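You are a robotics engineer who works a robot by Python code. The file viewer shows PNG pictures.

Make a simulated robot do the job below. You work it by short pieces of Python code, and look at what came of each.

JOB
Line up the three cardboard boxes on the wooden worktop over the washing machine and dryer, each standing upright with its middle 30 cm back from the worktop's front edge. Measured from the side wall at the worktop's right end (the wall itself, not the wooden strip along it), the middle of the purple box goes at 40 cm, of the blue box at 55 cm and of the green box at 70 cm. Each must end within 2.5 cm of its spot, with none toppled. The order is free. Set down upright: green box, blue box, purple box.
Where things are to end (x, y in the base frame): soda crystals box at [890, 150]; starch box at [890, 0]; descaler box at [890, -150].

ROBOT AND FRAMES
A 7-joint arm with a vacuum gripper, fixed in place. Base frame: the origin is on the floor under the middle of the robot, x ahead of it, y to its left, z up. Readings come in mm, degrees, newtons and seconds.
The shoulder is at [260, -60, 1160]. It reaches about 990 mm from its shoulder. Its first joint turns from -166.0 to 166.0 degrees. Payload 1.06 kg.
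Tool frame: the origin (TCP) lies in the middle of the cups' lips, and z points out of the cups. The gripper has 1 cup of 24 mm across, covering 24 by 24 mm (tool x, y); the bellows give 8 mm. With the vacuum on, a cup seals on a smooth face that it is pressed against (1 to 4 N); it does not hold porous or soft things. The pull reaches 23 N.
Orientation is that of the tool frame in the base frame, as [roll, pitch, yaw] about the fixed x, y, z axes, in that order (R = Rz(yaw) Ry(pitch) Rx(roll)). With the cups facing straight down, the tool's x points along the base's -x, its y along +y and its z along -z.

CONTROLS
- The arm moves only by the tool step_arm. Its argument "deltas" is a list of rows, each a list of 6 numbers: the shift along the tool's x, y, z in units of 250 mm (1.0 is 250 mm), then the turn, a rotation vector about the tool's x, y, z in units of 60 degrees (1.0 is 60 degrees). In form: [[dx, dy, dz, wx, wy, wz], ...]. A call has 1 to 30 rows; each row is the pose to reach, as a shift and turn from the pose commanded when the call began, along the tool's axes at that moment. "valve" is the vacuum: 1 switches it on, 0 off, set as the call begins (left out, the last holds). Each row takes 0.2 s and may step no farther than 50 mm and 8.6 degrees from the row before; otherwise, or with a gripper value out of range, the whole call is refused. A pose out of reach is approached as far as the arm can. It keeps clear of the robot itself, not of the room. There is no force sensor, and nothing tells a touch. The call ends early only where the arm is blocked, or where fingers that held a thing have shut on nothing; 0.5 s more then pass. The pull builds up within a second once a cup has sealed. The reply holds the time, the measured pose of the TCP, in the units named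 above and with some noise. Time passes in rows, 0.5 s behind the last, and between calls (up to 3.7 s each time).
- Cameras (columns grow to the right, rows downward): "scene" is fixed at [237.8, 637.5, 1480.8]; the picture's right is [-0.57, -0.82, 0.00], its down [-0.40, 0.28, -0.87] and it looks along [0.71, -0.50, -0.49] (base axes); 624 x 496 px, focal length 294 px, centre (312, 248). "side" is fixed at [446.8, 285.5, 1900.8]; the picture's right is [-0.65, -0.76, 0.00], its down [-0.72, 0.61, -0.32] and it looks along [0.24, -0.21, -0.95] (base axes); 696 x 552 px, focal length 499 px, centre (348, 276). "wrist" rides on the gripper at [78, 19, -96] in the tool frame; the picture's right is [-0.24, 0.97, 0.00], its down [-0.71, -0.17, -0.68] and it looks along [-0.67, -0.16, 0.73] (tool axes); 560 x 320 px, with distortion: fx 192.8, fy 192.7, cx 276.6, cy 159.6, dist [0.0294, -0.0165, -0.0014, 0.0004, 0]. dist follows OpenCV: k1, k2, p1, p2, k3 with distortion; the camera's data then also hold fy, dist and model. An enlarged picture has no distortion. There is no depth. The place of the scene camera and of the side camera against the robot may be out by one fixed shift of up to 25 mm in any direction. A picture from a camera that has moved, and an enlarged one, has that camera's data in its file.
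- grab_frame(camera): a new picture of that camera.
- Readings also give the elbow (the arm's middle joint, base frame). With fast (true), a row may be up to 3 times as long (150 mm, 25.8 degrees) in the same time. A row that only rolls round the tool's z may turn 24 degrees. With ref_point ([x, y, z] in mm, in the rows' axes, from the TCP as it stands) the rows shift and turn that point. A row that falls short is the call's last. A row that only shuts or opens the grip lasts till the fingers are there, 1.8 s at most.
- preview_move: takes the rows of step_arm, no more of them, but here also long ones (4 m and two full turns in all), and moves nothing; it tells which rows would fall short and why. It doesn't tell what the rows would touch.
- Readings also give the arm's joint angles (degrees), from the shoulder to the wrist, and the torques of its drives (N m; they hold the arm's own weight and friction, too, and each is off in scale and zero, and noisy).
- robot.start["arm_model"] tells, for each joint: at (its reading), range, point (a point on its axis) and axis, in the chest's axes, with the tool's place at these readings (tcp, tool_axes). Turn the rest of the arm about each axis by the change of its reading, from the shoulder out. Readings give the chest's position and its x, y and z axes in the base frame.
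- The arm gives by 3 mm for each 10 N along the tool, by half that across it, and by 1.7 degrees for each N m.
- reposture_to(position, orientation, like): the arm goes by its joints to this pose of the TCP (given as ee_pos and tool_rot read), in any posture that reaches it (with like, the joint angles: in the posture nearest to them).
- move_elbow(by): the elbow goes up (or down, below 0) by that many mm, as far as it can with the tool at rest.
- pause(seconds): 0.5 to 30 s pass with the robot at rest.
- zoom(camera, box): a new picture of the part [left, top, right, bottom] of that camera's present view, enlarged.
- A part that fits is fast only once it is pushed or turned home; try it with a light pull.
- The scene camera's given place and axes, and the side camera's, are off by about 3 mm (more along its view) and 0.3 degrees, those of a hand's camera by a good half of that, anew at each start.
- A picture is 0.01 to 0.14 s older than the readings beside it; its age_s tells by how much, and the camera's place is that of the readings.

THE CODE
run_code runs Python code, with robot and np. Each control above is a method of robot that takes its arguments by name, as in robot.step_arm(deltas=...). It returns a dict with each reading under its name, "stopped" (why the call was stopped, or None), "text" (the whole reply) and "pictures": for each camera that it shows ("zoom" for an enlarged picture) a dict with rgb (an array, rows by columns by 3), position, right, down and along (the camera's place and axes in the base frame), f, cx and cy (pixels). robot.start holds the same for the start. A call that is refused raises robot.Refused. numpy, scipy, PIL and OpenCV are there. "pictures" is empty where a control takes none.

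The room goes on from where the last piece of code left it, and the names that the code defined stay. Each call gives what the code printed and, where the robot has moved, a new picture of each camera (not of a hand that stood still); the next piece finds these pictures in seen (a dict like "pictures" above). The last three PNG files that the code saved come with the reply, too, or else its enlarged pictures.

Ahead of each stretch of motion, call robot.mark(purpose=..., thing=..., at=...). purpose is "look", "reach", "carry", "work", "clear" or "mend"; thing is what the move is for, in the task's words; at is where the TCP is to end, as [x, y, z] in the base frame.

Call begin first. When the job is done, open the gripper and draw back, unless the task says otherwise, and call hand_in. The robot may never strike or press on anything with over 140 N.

Request:
begin()

```text
The code runs in /workdir/runs/start0.
t: 0.0
ee_pos: [538.5, -243.5, 1191.0]
tool_rot: [179.9, 0.0, 180.0]
joint angles: [21.3, -4.6, -0.3, 130.9, 0.0, 53.7, -21.5]
joint torques: [0.12, -7.51, -0.3, -7.84, -0.7, -0.02, 0.04]
elbow: [267.0, -61.6, 1576.9]
chest position: [261.2, -0.4, 1160.0]
chest axes: [[1.0, -0.0002, -0.0009], [0.0002, 1.0, 0.0004], [0.0009, -0.0004, 1.0]]
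at 0 s; pictures: scene, wrist, side
```

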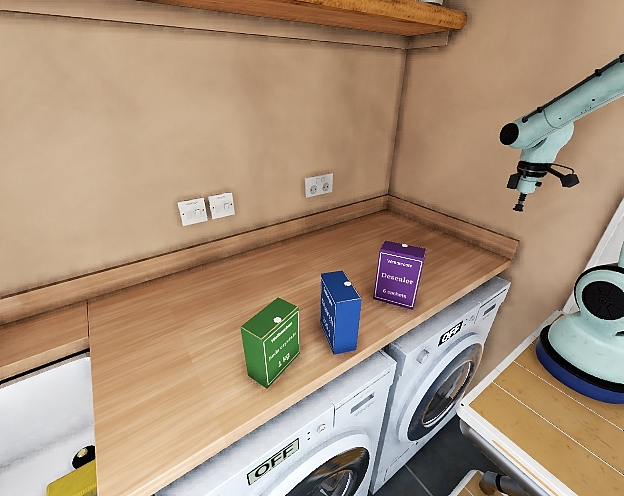

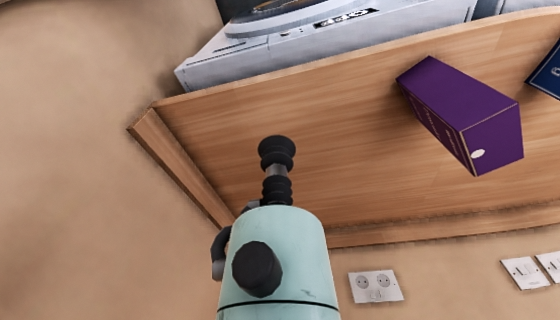

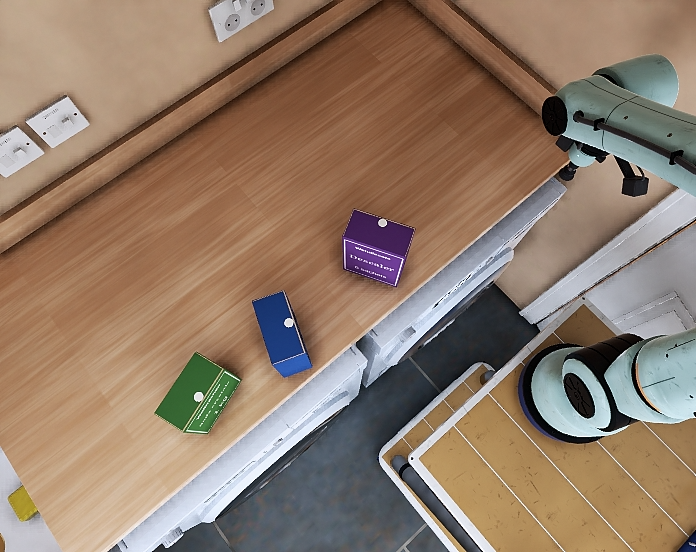

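```python
print(robot.start.keys())
for k,v in robot.start.items():
    if k!='pictures': print(k, v)
for c,p in robot.start['pictures'].items():
    print(c,{k:(v if k!='rgb' else v.shape) for k,v in p.items()})
z1=robot.zoom(camera='side',box=[330,195,430,295])
z2=robot.zoom(camera='side',box=[232,282,332,382])
z3=robot.zoom(camera='side',box=[148,343,248,443])
print(z1['text'])
print({k:(v if k!='rgb' else v.shape) for k,v in z1['pictures']['zoom'].items()})
```

```text
dict_keys(['stopped', 'text', 't', 'ee_pos', 'tool_rot', 'joint angles', 'joint torques', 'elbow', 'chest position', 'chest axes', 'pictures', 'arm_model'])
stopped None
text t: 0.0
ee_pos: [538.5, -243.5, 1191.0]
tool_rot: [179.9, 0.0, 180.0]
joint angles: [21.3, -4.6, -0.3, 130.9, 0.0, 53.7, -21.5]
joint torques: [0.12, -7.51, -0.3, -7.84, -0.7, -0.02, 0.04]
elbow: [267.0, -61.6, 1576.9]
chest position: [261.2, -0.4, 1160.0]
chest axes: [[1.0, -0.0002, -0.0009], [0.0002, 1.0, 0.0004], [0.0009, -0.0004, 1.0]]
t 0.0
ee_pos [538.5, -243.5, 1191.0]
tool_rot [179.9, 0.0, 180.0]
joint angles [21.3, -4.6, -0.3, 130.9, 0.0, 53.7, -21.5]
joint torques [0.12, -7.51, -0.3, -7.84, -0.7, -0.02, 0.04]
elbow [267.0, -61.6, 1576.9]
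chest position [261.2, -0.4, 1160.0]
chest axes [[1.0, -0.0002, -0.0009], [0.0002, 1.0, 0.0004], [0.0009, -0.0004, 1.0]]
arm_model {'at': [21.27, -4.6, -0.27, 130.87, -0.03, 53.73, -21.51], 'range': [[-164.0, 164.0], [-84.0, 118.0], [-147.0, 147.0], [2.0, 147.0], [-164.0, 164.0], [-115.0, 115.0], [-172.0, 172.0]], 'point': [[-0.9, -59.6, -149.4], [-1.0, -59.5, 0.6], [-10.4, -55.9, 124.2], [4.4, -61.8, 415.8], [114.1, -105.1, 378.4], [276.3, -242.3, 231.2], [276.3, -242.3, 161.2]], 'axis': [[0.0009, -0.0004, -1.0], [0.3627, 0.9319, -0.0001], [-0.0757, 0.0295, 0.9967], [0.3671, 0.9302, 0.0003], [0.7506, -0.296, -0.5907], [0.3668, 0.9303, -0.0001], [0.0009, -0.0004, -1.0]], 'slides': [False, False, False, False, False, False, False], 'tcp': [276.5, -242.3, 33.2], 'tool_axes': [[-1.0, 0.0002, -0.0009], [0.0002, 1.0, -0.0004], [0.0009, -0.0004, -1.0]]}
scene {'position': array([ 237.8,  637.5, 1480.8]), 'right': array([-0.5746, -0.8184,  0.    ]), 'down': array([-0.4001,  0.2809, -0.8723]), 'along': array([ 0.7139, -0.5013, -0.4889]), 'f': 294.3, 'cx': 312.0, 'cy': 248.0, 'age_s': 0.036, 'rgb': (496, 624, 3)}
wrist {'position': array([ 459.4, -222.3, 1287.4]), 'right': array([ 2.347e-01,  9.721e-01, -9.000e-04]), 'down': array([ 0.709 , -0.1705,  0.6842]), 'along': array([ 0.6649, -0.1612, -0.7293]), 'f': 192.8, 'cx': 276.6, 'cy': 159.6, 'fy': 192.7, 'dist': array([ 0.0294, -0.0165, -0.0014,  0.0004,  0.    ]), 'model': 'radial', 'age_s': 0.037, 'rgb': (320, 560, 3)}
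side {'position': array([ 446.8,  285.5, 1900.8]), 'right': array([-0.6472, -0.7623,  0.    ]), 'down': array([-0.7219,  0.613 , -0.3212]), 'along': array([ 0.2448, -0.2079, -0.947 ]), 'f': 499.4, 'cx': 348.0, 'cy': 276.0, 'age_s': 0.03, 'rgb': (552, 696, 3)}
5.52 times; it has an f, cx and cy of its own
{'position': array([ 446.8,  285.5, 1900.8]), 'right': array([-0.6472, -0.7623,  0.    ]), 'down': array([-0.7219,  0.613 , -0.3212]), 'along': array([ 0.2448, -0.2079, -0.947 ]), 'f': 2756.6, 'cx': 171.4, 'cy': 447.1, 'age_s': 0.03, 'rgb': (552, 696, 3)}
at 0 s; pictures: 002_zoom.png, 003_zoom.png, 004_zoom.png
```

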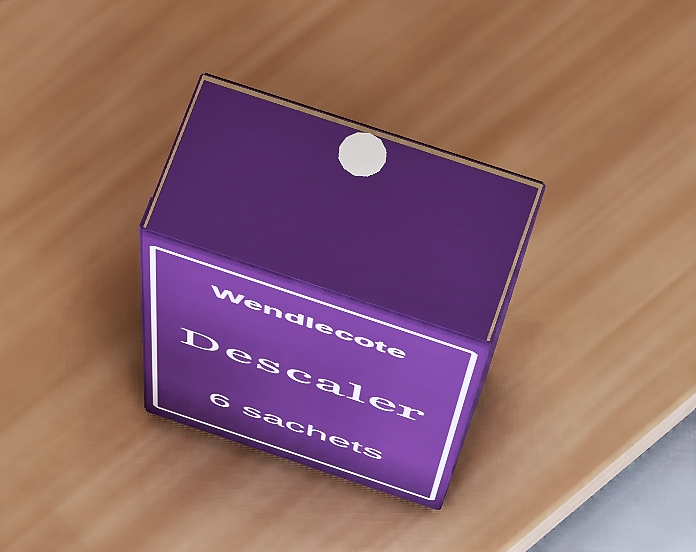

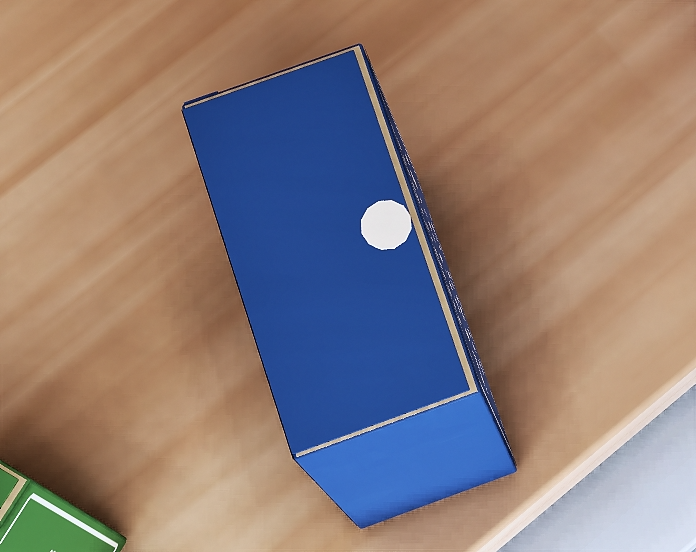

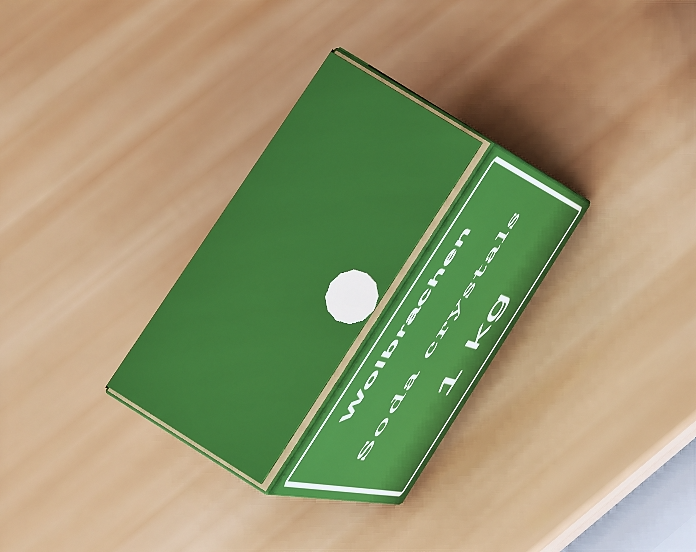

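```python
Z={'p_side':z1['pictures']['zoom'],'b_side':z2['pictures']['zoom'],'g_side':z3['pictures']['zoom']}
Z['p_scene']=robot.zoom(camera='scene',box=[355,232,445,317])['pictures']['zoom']
Z['b_scene']=robot.zoom(camera='scene',box=[295,265,385,360])['pictures']['zoom']
Z['g_scene']=robot.zoom(camera='scene',box=[222,292,322,392])['pictures']['zoom']
for k,p in Z.items(): print(k,p['f'],p['cx'],p['cy'],p['rgb'].shape)
```

```text
p_side 2756.6 171.4 447.1 (552, 696, 3)
b_side 2756.6 712.3 -33.1 (552, 696, 3)
g_side 2756.6 1176.0 -369.8 (552, 696, 3)
p_scene 1717.6 -201.5 93.4 (496, 624, 3)
b_scene 1536.8 165.8 -88.8 (496, 624, 3)
g_scene 1459.9 510.4 -218.2 (496, 624, 3)
at 0 s; pictures: 005_zoom.png, 006_zoom.png, 007_zoom.png
```

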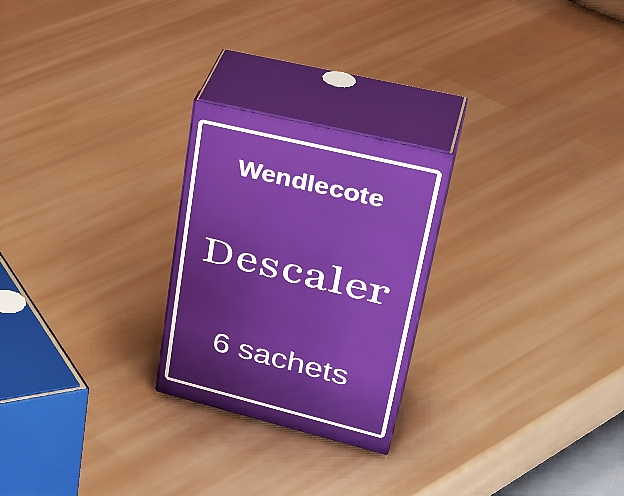

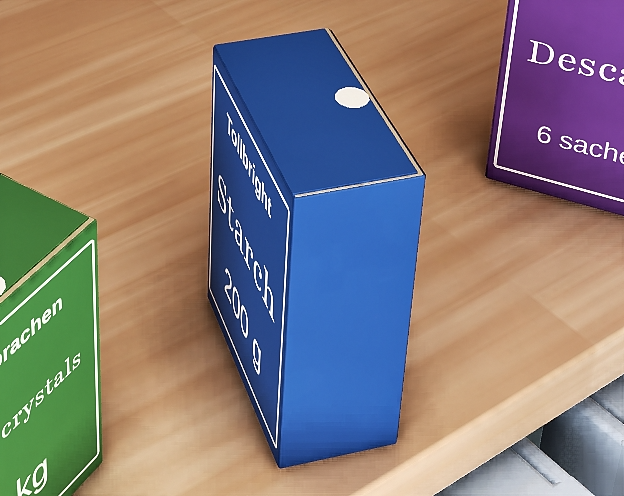

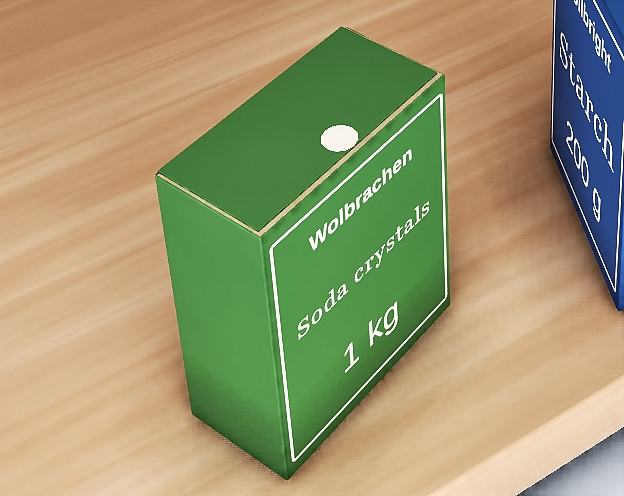

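```python
def ray(p,uv):
    d=p['along']+p['right']*(uv[0]-p['cx'])/p['f']+p['down']*(uv[1]-p['cy'])/p.get('fy',p['f'])
    return np.array(p['position'],float), d/np.linalg.norm(d)
def tri(rays):
    A=np.zeros((3,3));b=np.zeros(3)
    for o,d in rays:
        M=np.eye(3)-np.outer(d,d);A+=M;b+=M@o
    X=np.linalg.solve(A,b)
    return X,[np.linalg.norm(np.cross(X-o,d)) for o,d in rays]
def proj(p,X):
    v=np.array(X)-p['position']
    z=v@p['along']
    return np.array([p['cx']+p['f']*(v@p['right'])/z,p['cy']+p.get('fy',p['f'])*(v@p['down'])/z])
def onz(p,uv,z):
    o,d=ray(p,uv);return o+d*(z-o[2])/d[2]
obs={'p':([(203,73),(545,183),(490,343),(141,228),(146,411),(441,510)],[(223,49),(467,97),(453,154),(195,99),(156,390),(388,455)]),
'b':([(182,105),(362,43),(478,392),(294,458),(361,528),(516,469)],[(214,45),(328,28),(425,176),(293,196),(279,468),(397,443)]),
'g':([(335,47),(492,142),(268,494),(106,390),(590,203),(403,504)],[(342,26),(444,74),(261,236),(156,174),(450,305),(288,480)])}
np.set_printoptions(precision=1,suppress=True)
C={}
for k,(s,c) in obs.items():
    P=[]
    for a,b in zip(s,c):
        X,e=tri([ray(Z[k+'_side'],a),ray(Z[k+'_scene'],b)]);P.append(X);print(k,X,np.array(e))
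    P=np.array(P);C[k]=P
    print('centre',P[:4].mean(0),'edges',[(round(np.linalg.norm(P[(i+1)%4]-P[i]),1),round(np.degrees(np.arctan2(*(P[(i+1)%4]-P[i])[1::-1])),1)) for i in range(4)])
Z['w0']=robot.zoom(camera='wrist',box=[380,40,560,190])['pictures']['zoom']
Z['corner_scene']=robot.zoom(camera='scene',box=[440,200,560,300])['pictures']['zoom']
Z['corner_w']=robot.zoom(camera='wrist',box=[100,50,260,170])['pictures']['zoom']
for k in ['w0','corner_w']: print({a:b for a,b in Z[k].items() if a!='rgb'})
```

```text
p [ 755.     8.2 1067.6] [1.3 1.3]
p [ 651.3  -51.7 1067.5] [1.5 1.5]
p [ 621.1    0.4 1068.1] [1.6 1.6]
p [ 724.9   60.6 1068.8] [1.4 1.4]
p [725.4  60.5 888.1] [1. 1.]
p [621.   -0.5 886.8] [1.4 1.4]
centre [ 688.1    4.4 1068. ] edges [(np.float64(119.8), np.float64(-150.0)), (np.float64(60.2), np.float64(120.1)), (np.float64(120.0), np.float64(30.1)), (np.float64(60.4), np.float64(-60.2))]
b [ 739.   257.9 1053.5] [1.1 1.1]
b [ 718.5  201.5 1053. ] [0.8 0.8]
b [ 605.7  243.2 1053.4] [1.7 1.7]
b [ 626.7  299.2 1054.5] [1. 1.]
b [626.7 299.  887.5] [0.8 0.8]
b [606.3 242.3 886.9] [1.5 1.5]
centre [ 672.5  250.4 1053.6] edges [(np.float64(60.0), np.float64(-110.0)), (np.float64(120.3), np.float64(159.7)), (np.float64(59.8), np.float64(69.4)), (np.float64(119.6), np.float64(-20.2))]
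g [ 735.1  386.9 1038.5] [0.3 0.3]
g [ 678.5  366.2 1038.6] [1. 1.]
g [ 637.1  478.6 1039.6] [0.3 0.3]
g [ 693.7  499.  1039.1] [0.4 0.4]
g [678.5 366.4 887.4] [0.8 0.8]
g [637.5 478.9 887.3] [0.1 0.1]
centre [ 686.1  432.7 1039. ] edges [(np.float64(60.3), np.float64(-159.9)), (np.float64(119.8), np.float64(110.2)), (np.float64(60.2), np.float64(19.8)), (np.float64(119.5), np.float64(-69.7))]
{'position': array([ 459.4, -222.3, 1287.4]), 'right': array([ 0.2,  1. , -0. ]), 'down': array([ 0.7, -0.2,  0.7]), 'along': array([ 0.7, -0.2, -0.7]), 'f': 394.1, 'cx': -126.3, 'cy': 253.6, 'age_s': 0.037}
{'position': array([ 459.4, -222.3, 1287.4]), 'right': array([ 0.2,  1. , -0. ]), 'down': array([ 0.7, -0.2,  0.7]), 'along': array([ 0.7, -0.2, -0.7]), 'f': 515.1, 'cx': 535.1, 'cy': 290.0, 'age_s': 0.037}
at 0 s; pictures: 008_zoom.png, 009_zoom.png, 010_zoom.png
```

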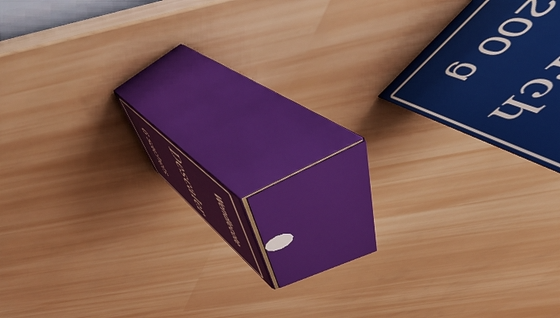

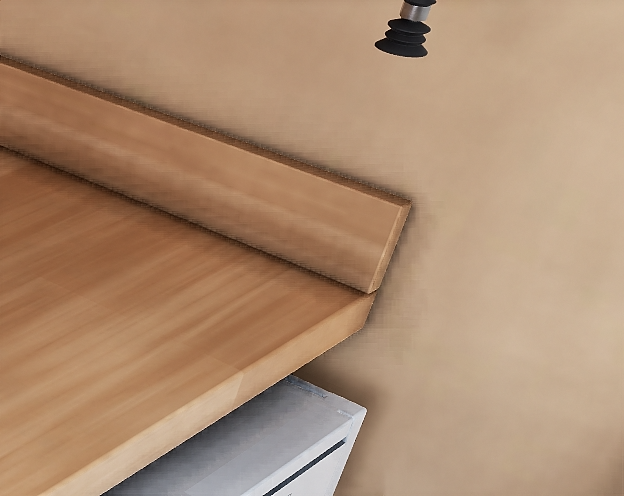

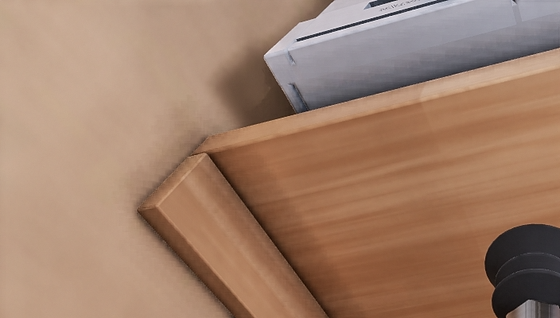

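```python
np.set_printoptions(precision=2,suppress=True)
Z['cup_scene']=robot.zoom(camera='scene',box=[484,160,564,230])['pictures']['zoom']
Z['cup_side']=robot.zoom(camera='side',box=[530,125,620,205])['pictures']['zoom']
Z['w1']=robot.zoom(camera='wrist',box=[440,90,540,185])['pictures']['zoom']
for k in ['cup_scene','cup_side']: print(k,proj(Z[k],robot.start['ee_pos']))
for X in C['p']: print(proj(Z['w0'],X), proj(Z['w1'],X))
for i in range(5):
    r=robot.grab_frame(camera='wrist'); print(r['text'], r['pictures']['wrist']['position'])
```

```text
cup_scene [242.62 322.97]
cup_side [254.47 346.05]
[235.69 278.06] [160.88 271.26]
[193.07 187.8 ] [ 91.44 124.19]
[307.03 128.7 ] [277.12  27.9 ]
[331.86 240.68] [317.57 210.34]
[188.74 129.74] [84.39 29.6 ]
[148.73  39.81] [  19.2  -116.93]
taken [ 459.4 -222.3 1287.4]
taken [ 459.4 -222.3 1287.4]
taken [ 459.4 -222.3 1287.4]
taken [ 459.4 -222.3 1287.4]
taken [ 459.4 -222.3 1287.4]
at 0 s; pictures: 011_zoom.png, 012_zoom.png, 013_zoom.png
```

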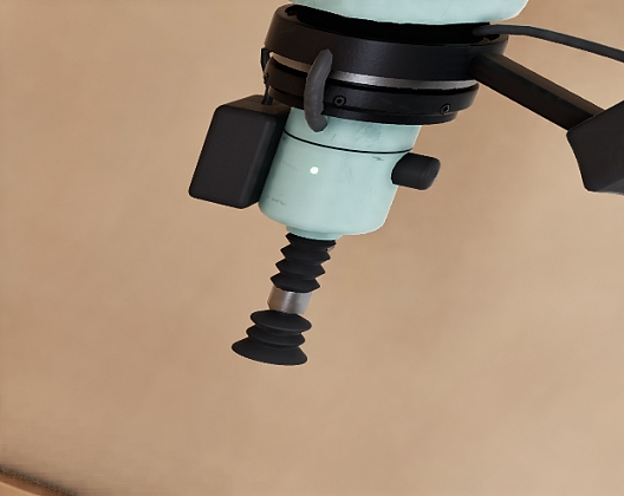

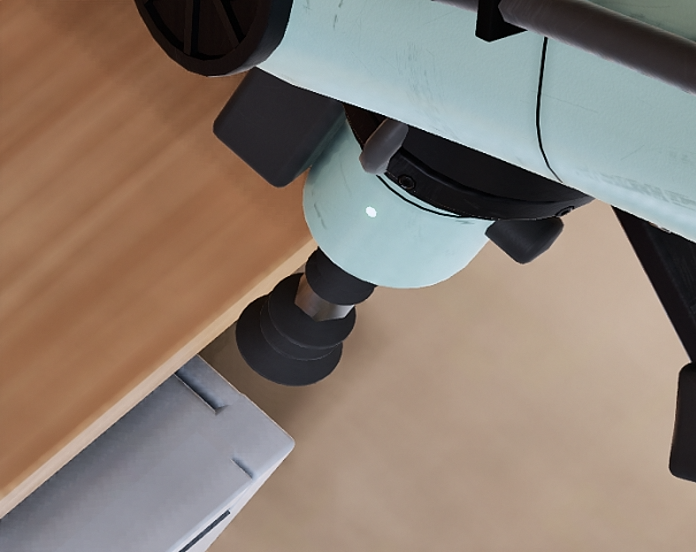

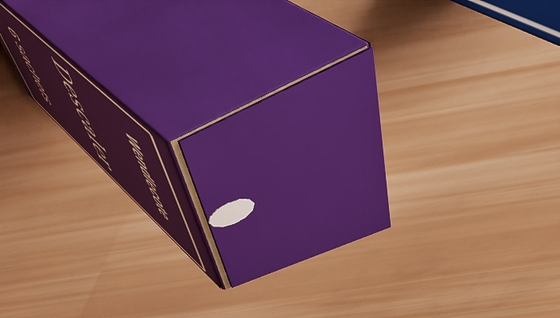

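```python
X,e=tri([ray(Z['cup_scene'],(269,352)),ray(Z['cup_side'],(289,339))])
print(X,e,np.array(robot.start['ee_pos'])-X)
from scipy.optimize import least_squares
wobs=[('w1',C['p'][0],(224,290)),('w1',C['p'][1],(169,139)),('w1',C['p'][2],(372,43)),('w1',C['p'][3],(391,227)),('w0',C['p'][5],(181,44)),
 ('w0',np.array([*C['p'][1][:2],887.3]),(114,92)),('w0',np.array([*C['b'][1][:2],887.3]),(378,97))]
def res(s):
    return np.concatenate([(proj(Z[k],X+s)-uv)/Z[k]['f']*400 for k,X,uv in wobs])
r=least_squares(res,np.zeros(3));print(r.x,r.fun)
# worktop edge & wall
for uv in [(372,292),(402,205),(411,203)]: print(onz(Z['corner_scene'],uv,887.3))
for uv in [(696,393),(497,552)]: print(onz(Z['p_side'],uv,887.3))
for uv in [(696,417),(530,552)]: print(onz(Z['g_side'],uv,887.3))
```

```text
[ 534.86 -263.4  1175.82] [np.float64(1.7141166375268326), np.float64(1.7141166375268277)] [ 3.64 19.9  15.18]
[ 5.93 22.96 11.16] [ 0.39 -0.89 -0.64  1.23 -1.19  0.29  0.82  0.47  0.07 -0.17  0.83 -1.48
  0.54 -0.25]
[ 589.15 -555.31  887.3 ]
[ 643.31 -729.94  887.3 ]
[ 640.55 -740.32  887.3 ]
[ 593.11 -107.75  887.3 ]
[595.66  -4.65 887.3 ]
[594.58 382.88 887.3 ]
[595.85 454.41 887.3 ]
at 0 s; pictures: none, as the robot has not moved
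```

```python
from scipy.spatial.transform import Rotation as Rot
S=np.array([5,21.5,12.7])
TOP={k:C[k][:4].mean(0)+S for k in C}
print(TOP)
sc=robot.start['pictures']['scene']
print('back strip foot',onz(sc,(386,210),887.3)+S, onz(sc,(88,300),887.3)+S)
o,d=ray(sc,(464,28)); o=o+S; print('shelf front lower corner at side wall',o+d*(-550-o[1])/d[1])
R0=np.diag([-1.,1,-1])
cmd=np.array([538.0,-242.5,1191.2])
def bez(P,n=300):
    P=np.array(P,float);t=np.linspace(0,1,n)[:,None,None]
    Q=np.repeat(P[None],n,0)
    while Q.shape[1]>1: Q=Q[:,:-1]*(1-t)+Q[:,1:]*t
    return Q[:,0]
def timed(path,vmax=220.,acc=400.,dec=None):
    dec=dec or acc
    s=np.r_[0,np.cumsum(np.linalg.norm(np.diff(path,axis=0),axis=1))]
    ss=np.linspace(0,s[-1],2001);m=(ss[1:]+ss[:-1])/2
    v=np.minimum(vmax,np.minimum(np.sqrt(2*acc*m),np.sqrt(2*dec*(s[-1]-m))))
    t=np.r_[0,np.cumsum(np.diff(ss)/v)]
    n=int(np.ceil(t[-1]/0.2))
    si=np.interp(np.linspace(0,t[-1],n+1)[1:],t,ss)
    return np.stack([np.interp(si,s,path[:,i]) for i in range(3)],1)
def rows_of(pts): return [[*(R0.T@(p-cmd)/250).tolist(),0,0,0] for p in np.array(pts,float)]
def go(pts,valve=None):
    global cmd
    kw={} if valve is None else {'valve':valve}
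    r=robot.step_arm(deltas=rows_of(pts),**kw)
    cmd=np.array(pts[-1],float)
    print('cmd',cmd,'stopped',r['stopped']);print(r['text']);return r
GOAL={'p':(890,-150),'b':(890,0),'g':(890,150)}
route=[]
for k in 'pbg':
    route+= [TOP[k]+[0,0,40],TOP[k],TOP[k]+[0,0,40],[*GOAL[k],TOP[k][2]+40],[*GOAL[k],TOP[k][2]],[*GOAL[k],TOP[k][2]+50]]
print(robot.preview_move(deltas=rows_of(route))['text'])
```

```text
{'p': array([ 693.07,   25.88, 1080.69]), 'b': array([ 677.5 ,  271.94, 1066.29]), 'g': array([ 691.1 ,  454.19, 1051.65])}
back strip foot [1222.45 -513.51  900.  ] [1240.12  817.05  900.  ]
shelf front lower corner at side wall [1006.41 -550.   1667.47]
every row is in reach
at 0 s; pictures: scene, wrist, side
```

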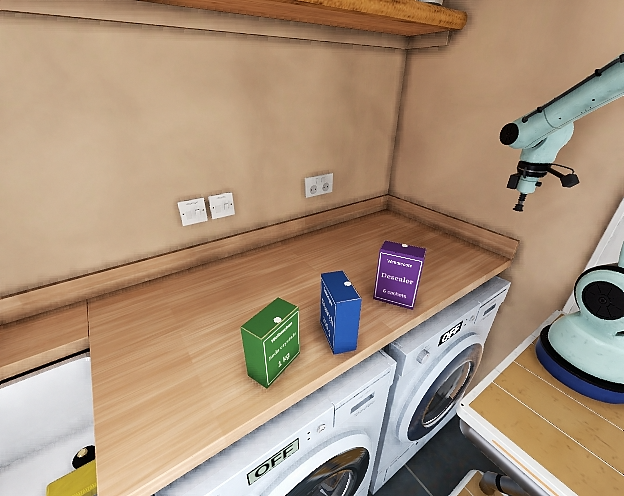

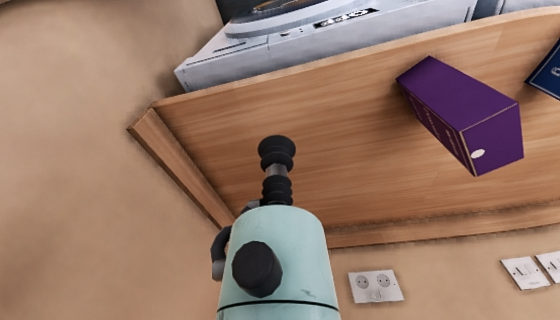

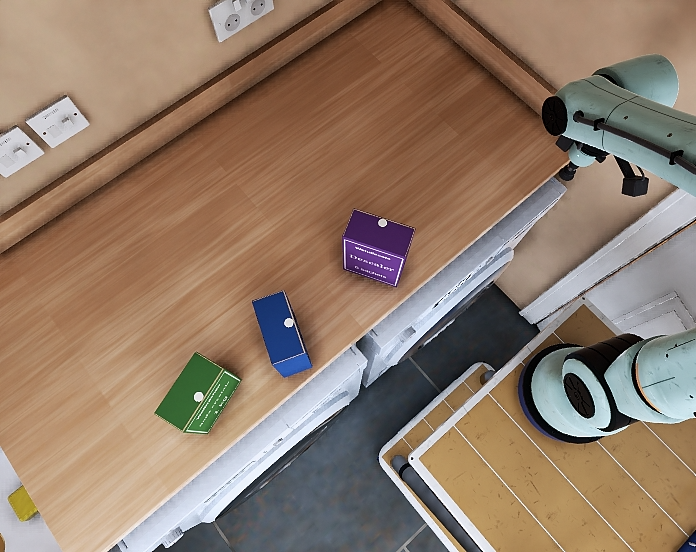

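```python
robot.mark(purpose='reach',thing='purple box',at=[692,27,1076])
h=np.array([692,27.5,1106])
pts=timed(bez([cmd,[620,-100,1185],h+[0,0,60],h]))
print(pts)
r=go(pts,valve=0)
Z['w2']=robot.zoom(camera='wrist',box=[190,50,370,200])['pictures']['zoom']
u=proj(robot.start['pictures']['scene'],cmd-S)
Z['c2']=robot.zoom(camera='scene',box=[int(u[0]-45),int(u[1]-35),int(u[0]+45),int(u[1]+35)])['pictures']['zoom']
print(proj(Z['c2'],cmd-S))
for X in C['p']: print(proj(Z['w2'],X+S))
```

```text
[[ 541.88 -235.75 1190.9 ]
 [ 552.83 -216.7  1189.92]
 [ 570.77 -185.43 1187.89]
 [ 591.32 -149.53 1184.71]
 [ 611.78 -113.71 1180.35]
 [ 632.1   -78.06 1174.29]
 [ 652.15  -42.8  1165.61]
 [ 671.52   -8.68 1152.29]
 [ 686.32   17.45 1132.64]
 [ 691.58   26.76 1113.73]
 [ 692.     27.5  1106.  ]]
cmd [ 692.    27.5 1106. ] stopped None
t: 3.5
ee_pos: [691.6, 26.4, 1109.5]
tool_rot: [179.9, -0.1, 180.0]
joint angles: [-3.3, 15.8, 19.3, 121.8, -7.5, 43.5, 27.4]
joint torques: [-0.09, -14.69, 0.63, -6.76, -0.51, 0.03, 0.09]
elbow: [405.8, -38.4, 1549.5]
joints allow a turn about the tool's z of: [210.0, -250.0]
chest position: [261.4, -0.0, 1160.0]
chest axes: [[1.0, 0.0, -0.001], [0.0, 1.0, 0.0001], [0.001, -0.0001, 1.0]]
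[312.75 249.36]
[315.96 276.43]
[77.67 99.14]
[196.81 -57.49]
[435.26 209.62]
[362.19  47.27]
[ 237.84 -111.48]
at 3 s; pictures: scene, wrist, side, 022_zoom.png, 023_zoom.png
```

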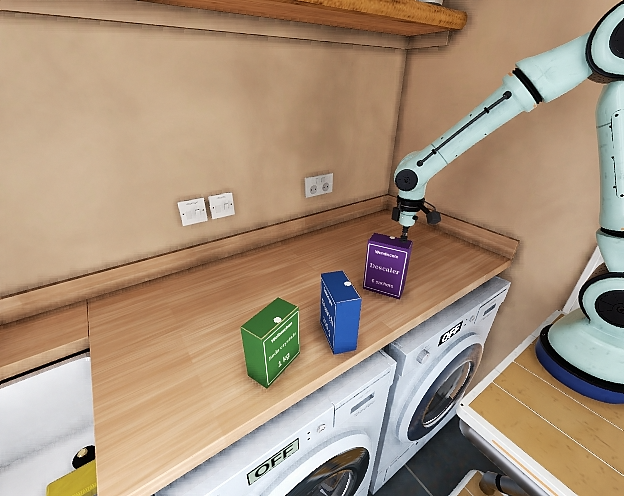

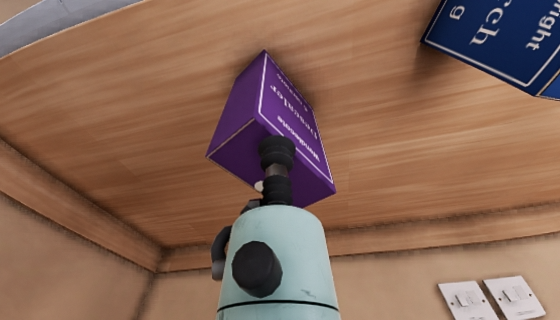

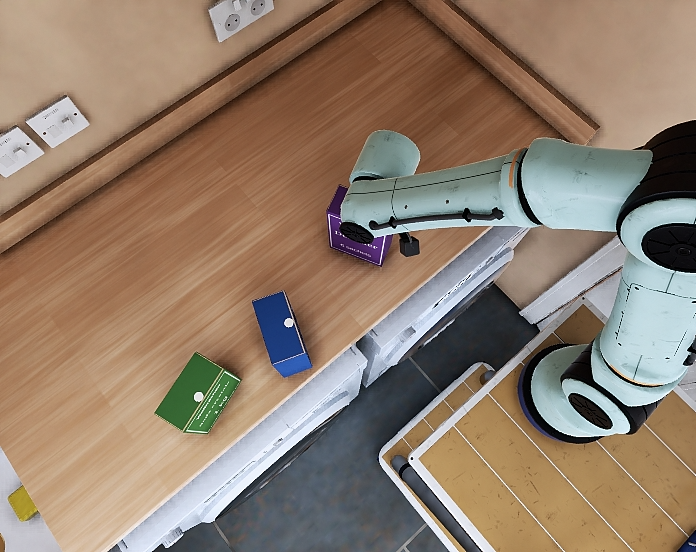

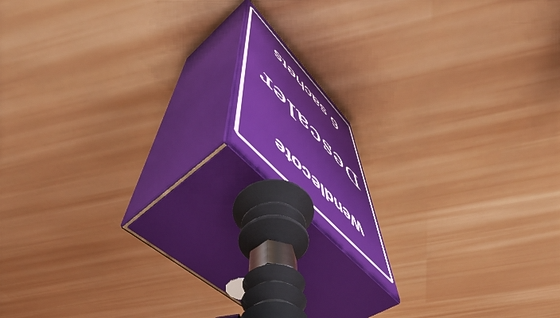

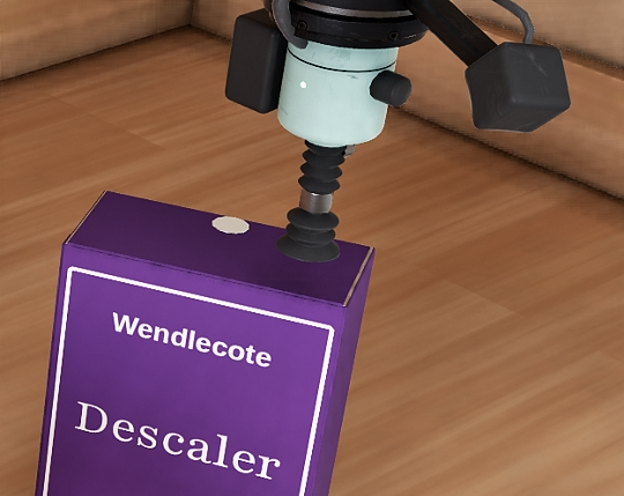

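```python
Z['p_side2']=robot.zoom(camera='side',box=[310,175,410,275])['pictures']['zoom']
Z['p_scene2']=robot.zoom(camera='scene',box=[343,222,433,307])['pictures']['zoom']
Z['w3']=robot.zoom(camera='wrist',box=[180,35,370,225])['pictures']['zoom']
print(Z['w3']['position'])
```

```text
[ 613.4   44.5 1205.8]
at 3 s; pictures: 025_zoom.png, 026_zoom.png, 027_zoom.png
```

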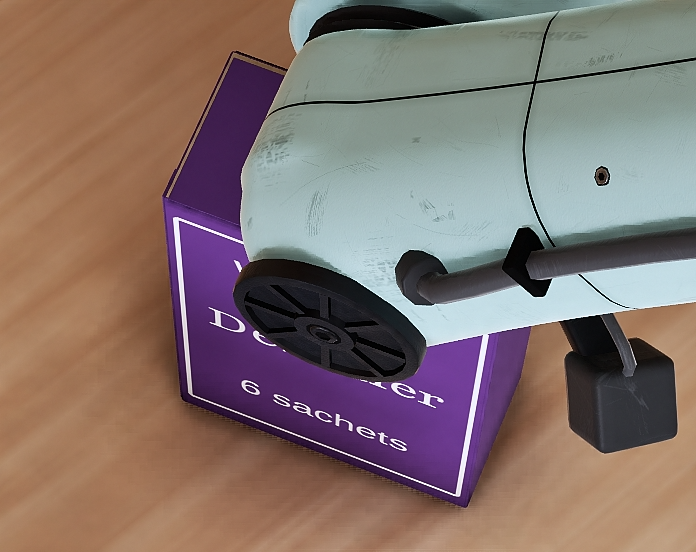

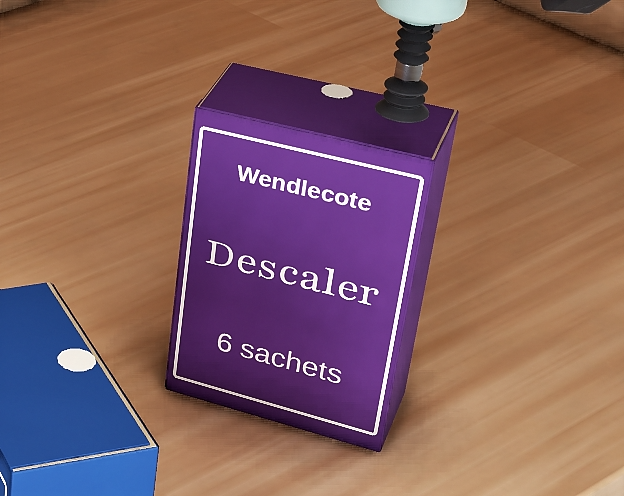

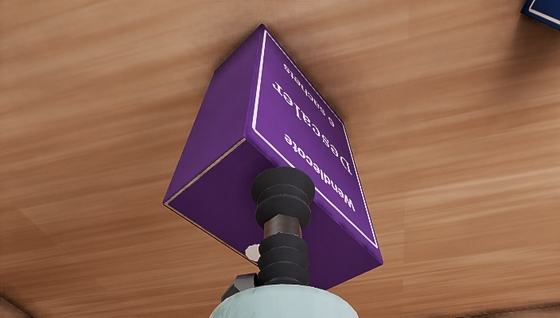

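```python
def corner(q,i,H):
    # q: x,y,ztop,yaw ; i=(sx,sy,top)
    a=np.radians(q[3]);u=np.array([np.cos(a),np.sin(a),0]);v=np.array([-np.sin(a),np.cos(a),0])
    return np.array(q[:3])+i[0]*60*u+i[1]*30*v-np.array([0,0,0 if i[2] else H])
def fit(ob,q0,H):
    def f(q): return np.concatenate([(proj(Z[k],corner(q,i,H)-(0 if k.startswith('w') else S))-uv)/Z[k]['f']*np.linalg.norm(Z[k]['position']-np.array(q0[:3])) for k,i,uv in ob])
    r=least_squares(f,q0);print(r.x,'res',r.fun);return r.x
A_,B_,C_,D_=(1,-1,1),(-1,-1,1),(-1,1,1),(1,1,1)
qf=fit([('p_side2',A_,(233,51)),('p_side2',D_,(163,195)),('p_side2',(1,1,0),(182,400)),('p_side2',(-1,1,0),(467,507)),
 ('p_scene2',A_,(231,62)),('p_scene2',B_,(459,109)),('p_scene2',C_,(435,161)),('p_scene2',D_,(195,107)),('p_scene2',(1,1,0),(165,388)),('p_scene2',(-1,1,0),(381,452))],[740,30,1080,30],180)
qw=fit([('w3',B_,(163,204)),('w3',C_,(246,136)),('w3',D_,(383,263)),('w3',(-1,1,0),(263,23)),('w3',(-1,-1,0),(215,70)),('w2',B_,(121,226)),('w2',C_,(226,141)),('w2',D_,(400,302))],[740,30,1080,30],180)
for uv in [(403,111)]:
    print(onz(Z['p_scene2'],uv,1109.5-S[2])+S, proj(Z['p_scene2'],np.array(r['ee_pos'])-S))
```

```text
[ 748.21   16.84 1080.85   27.43] res [ 1.72  0.08  2.08  1.33  1.61  0.42  1.07  0.78 -0.85 -0.5  -1.54 -0.14
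 -1.68 -0.66 -0.24 -0.13  0.03 -0.07 -1.46 -0.78]
[ 747.96   12.58 1081.88   27.38] res [ 0.11 -0.54 -0.42 -0.23  0.09  0.49  0.1   0.11  0.33  0.61  0.29 -0.06
 -0.21 -0.22  0.03  0.39]
[ 689.41   33.56 1109.5 ] [409.3  105.29]
at 3 s; pictures: none, as the robot has not moved
```

```python
robot.mark(purpose='reach',thing='purple box',at=[748,14,1077])
t=np.array([748,15.5,1074])
pts=timed(bez([cmd,[735,18,1108],[748,15.5,1108],[748,15.5,1100],t]),vmax=120,acc=400,dec=100)
print(pts)
r=go(pts,valve=1)
def look(name,cam,X,w=50,h=45):
    u=proj(robot.start['pictures'][cam],np.array(X)-S)
    Z[name]=robot.zoom(camera=cam,box=[int(u[0]-w),int(u[1]-h),int(u[0]+w),int(u[1]+h)])['pictures']['zoom']
look('c3','scene',cmd-[0,0,70])
Z['w4']=robot.zoom(camera='wrist',box=[170,35,380,225])['pictures']['zoom']
```

```text
[[ 698.5    26.07 1106.3 ]
 [ 716.1    22.23 1106.89]
 [ 733.29   18.54 1106.2 ]
 [ 745.29   16.04 1099.64]
 [ 747.74   15.55 1088.75]
 [ 747.98   15.5  1080.66]
 [ 748.     15.5  1075.75]
 [ 748.     15.5  1074.  ]]
cmd [ 748.    15.5 1074. ] stopped None
t: 5.3
ee_pos: [746.5, 14.4, 1081.5]
tool_rot: [179.9, 0.0, 180.0]
joint angles: [-2.5, 24.2, 17.3, 114.4, -10.3, 42.8, 26.0]
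joint torques: [-0.18, -0.45, -0.43, 1.84, 0.54, -0.86, 0.04]
elbow: [460.9, -38.8, 1522.9]
joints allow a turn about the tool's z of: [210.0, -240.0]
chest position: [260.9, 0.1, 1160.0]
chest axes: [[1.0, 0.0, -0.0002], [0.0, 1.0, 0.0001], [0.0002, -0.0001, 1.0]]
at 5 s; pictures: scene, wrist, side, 029_zoom.png, 030_zoom.png
```

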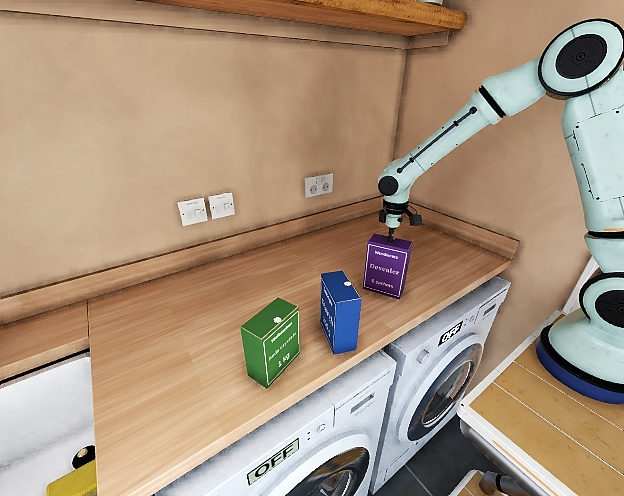

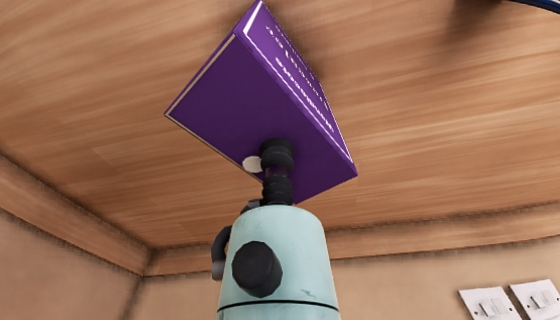

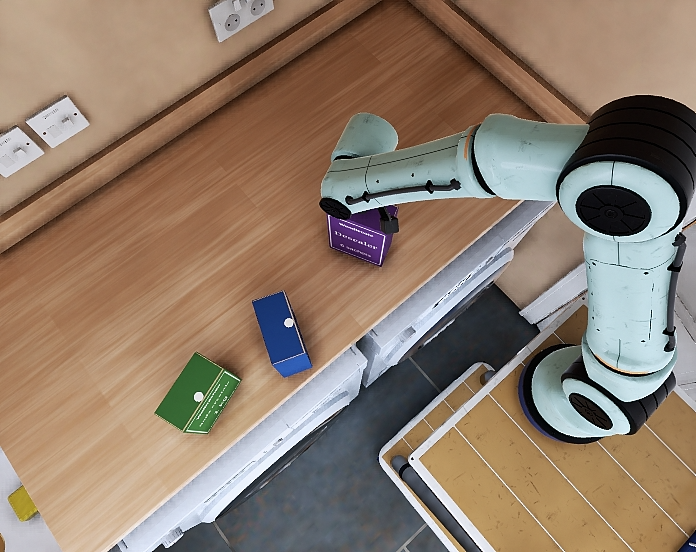

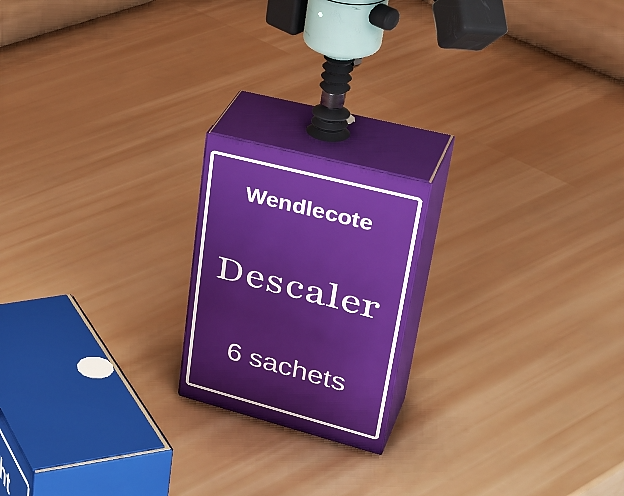

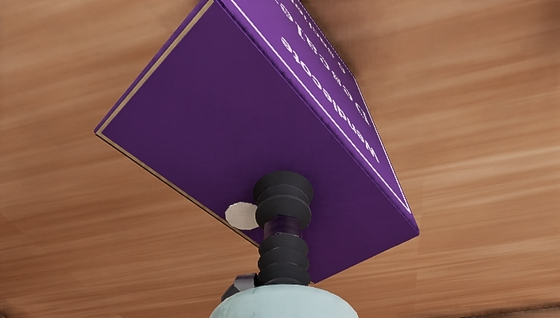

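```python
qw=fit([('w4',B_,(94,131)),('w4',D_,(420,234))],[748,13,1081,27],180); print(Z['w4']['position']-[-78,19,96])
robot.mark(purpose='carry',thing='purple box',at=[890,-150,1081])
pts=[cmd+[0,0,3],cmd+[0,0,8],cmd+[0,0,18],cmd+[1,-1,30],cmd+[3,-3,37]]
r=go(pts,valve=1)
look('c4','scene',cmd-[0,0,85],55,50)
Z['w5']=robot.zoom(camera='wrist',box=[150,0,380,225])['pictures']['zoom']
```

```text
[ 745.81   15.03 1080.77   27.34] res [ 0. -0. -0. -0.]
[ 744.7   16.1 1081.7]
cmd [ 751.    12.5 1111. ] stopped None
t: 6.7
ee_pos: [749.6, 12.5, 1110.9]
tool_rot: [-180.0, -0.1, -179.9]
joint angles: [-1.5, 21.8, 18.0, 112.2, -8.9, 47.5, 24.3]
joint torques: [-0.14, -9.15, 0.33, -1.74, 0.21, -0.1, 0.09]
elbow: [450.0, -46.2, 1532.1]
joints allow a turn about the tool's z of: [210.0, -240.0]
chest position: [259.9, 0.7, 1160.2]
chest axes: [[1.0, 0.0, -0.0009], [0.0, 1.0, 0.0001], [0.0009, -0.0001, 1.0]]
at 7 s; pictures: scene, wrist, side, 033_zoom.png, 034_zoom.png
```

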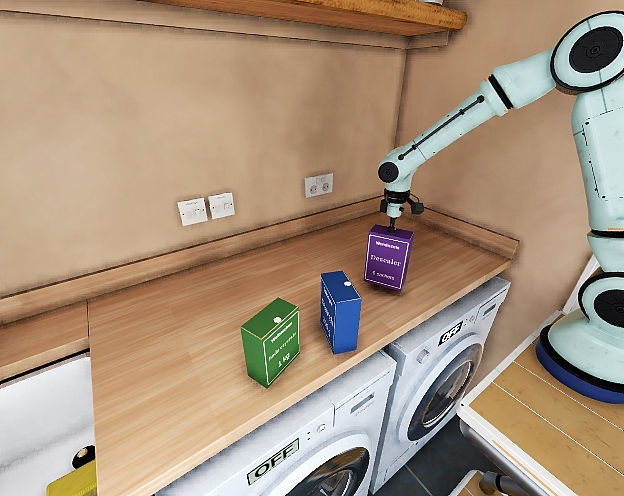

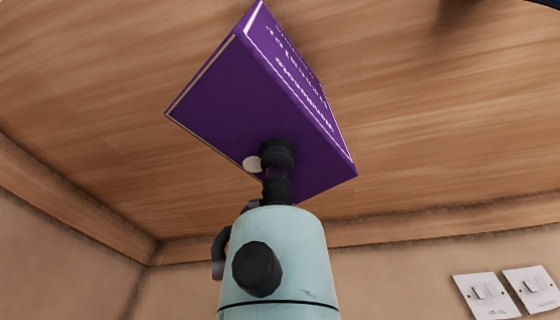

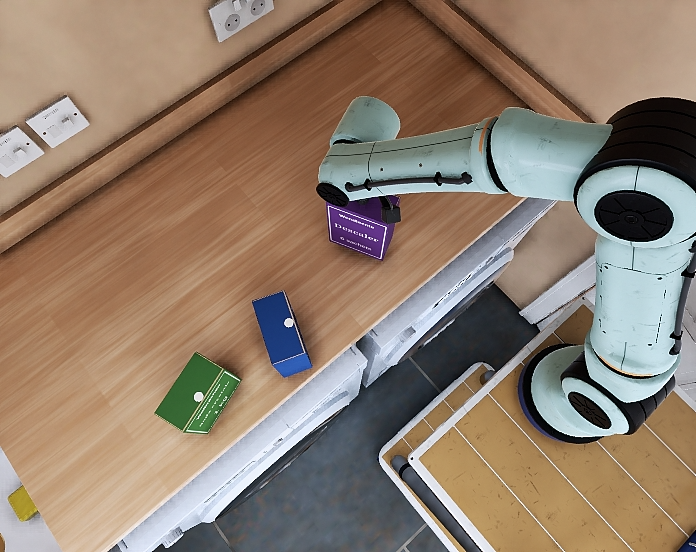

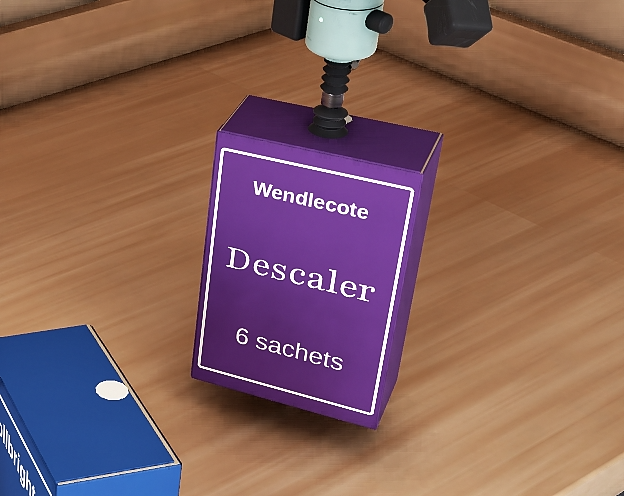

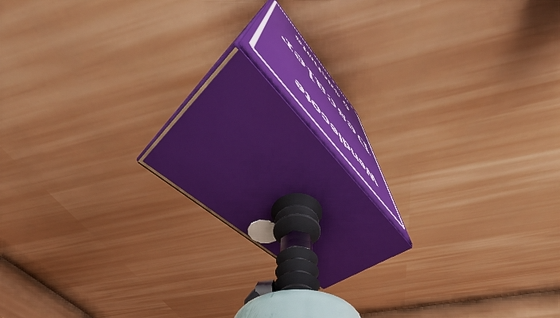

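```python
def arc(p0,p1,zc,up=True,down=True,rad=45):
    p0=np.array(p0,float);p1=np.array(p1,float)
    d=np.r_[p1[:2]-p0[:2],0];d/=np.linalg.norm(d)
    a=np.r_[p0[:2],zc];b=np.r_[p1[:2],zc]
    segs=[bez([p0,a,a,a+d*rad]) if up else bez([p0,a+d*rad/2,a+d*rad]),bez([a+d*rad,b-d*rad])[1:],bez([b-d*rad,b,b,p1])[1:]]
    return np.vstack(segs)
def soft(path,vmax=220,acc=300,dec=250,v0=30,v1=20,k0=2.2,k1=1.8):
    # slow near both ends, fast in between
    s=np.r_[0,np.cumsum(np.linalg.norm(np.diff(path,axis=0),axis=1))]
    ss=np.linspace(0,s[-1],2001);m=(ss[1:]+ss[:-1])/2;e=s[-1]-m
    v=np.min([np.full_like(m,vmax),np.sqrt(2*acc*m),np.sqrt(2*dec*e),v0+k0*m,v1+k1*e],0)
    t=np.r_[0,np.cumsum(np.diff(ss)/v)];n=int(np.ceil(t[-1]/0.2))
    si=np.interp(np.linspace(0,t[-1],n+1)[1:],t,ss)
    return np.stack([np.interp(si,s,path[:,i]) for i in range(3)],1)
pts=soft(arc(cmd,[890,-149,1079.5],1116,up=False),v0=100)
print(pts)
r=go(pts)
look('c5','scene',cmd-[0,0,85],50,45)
look('s5','side',cmd-[0,0,85],60,55)
```

```text
[[ 754.9     7.97 1112.24]
 [ 766.04   -4.97 1114.81]
 [ 784.58  -26.51 1116.  ]
 [ 810.22  -56.3  1116.  ]
 [ 837.91  -88.48 1116.  ]
 [ 860.79 -115.06 1116.  ]
 [ 876.95 -133.83 1115.52]
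 [ 887.4  -145.98 1109.79]
 [ 889.72 -148.68 1098.12]
 [ 889.97 -148.97 1089.4 ]
 [ 890.   -149.   1083.23]
 [ 890.   -149.   1079.5 ]]
cmd [ 890.  -149.  1079.5] stopped None
t: 9.3
ee_pos: [889.6, -150.4, 1083.5]
tool_rot: [179.9, -0.1, -179.9]
joint angles: [12.9, 40.6, 16.8, 84.2, -12.9, 57.1, 7.2]
joint torques: [-0.27, -8.02, 0.2, 0.19, 0.46, -0.48, 0.09]
elbow: [555.4, -116.3, 1449.3]
joints allow a turn about the tool's z of: [200.0, -210.0]
chest position: [259.7, 0.5, 1160.2]
chest axes: [[1.0, -0.0001, -0.0007], [0.0001, 1.0, 0.0002], [0.0007, -0.0002, 1.0]]
at 9 s; pictures: scene, wrist, side, 037_zoom.png, 038_zoom.png
```

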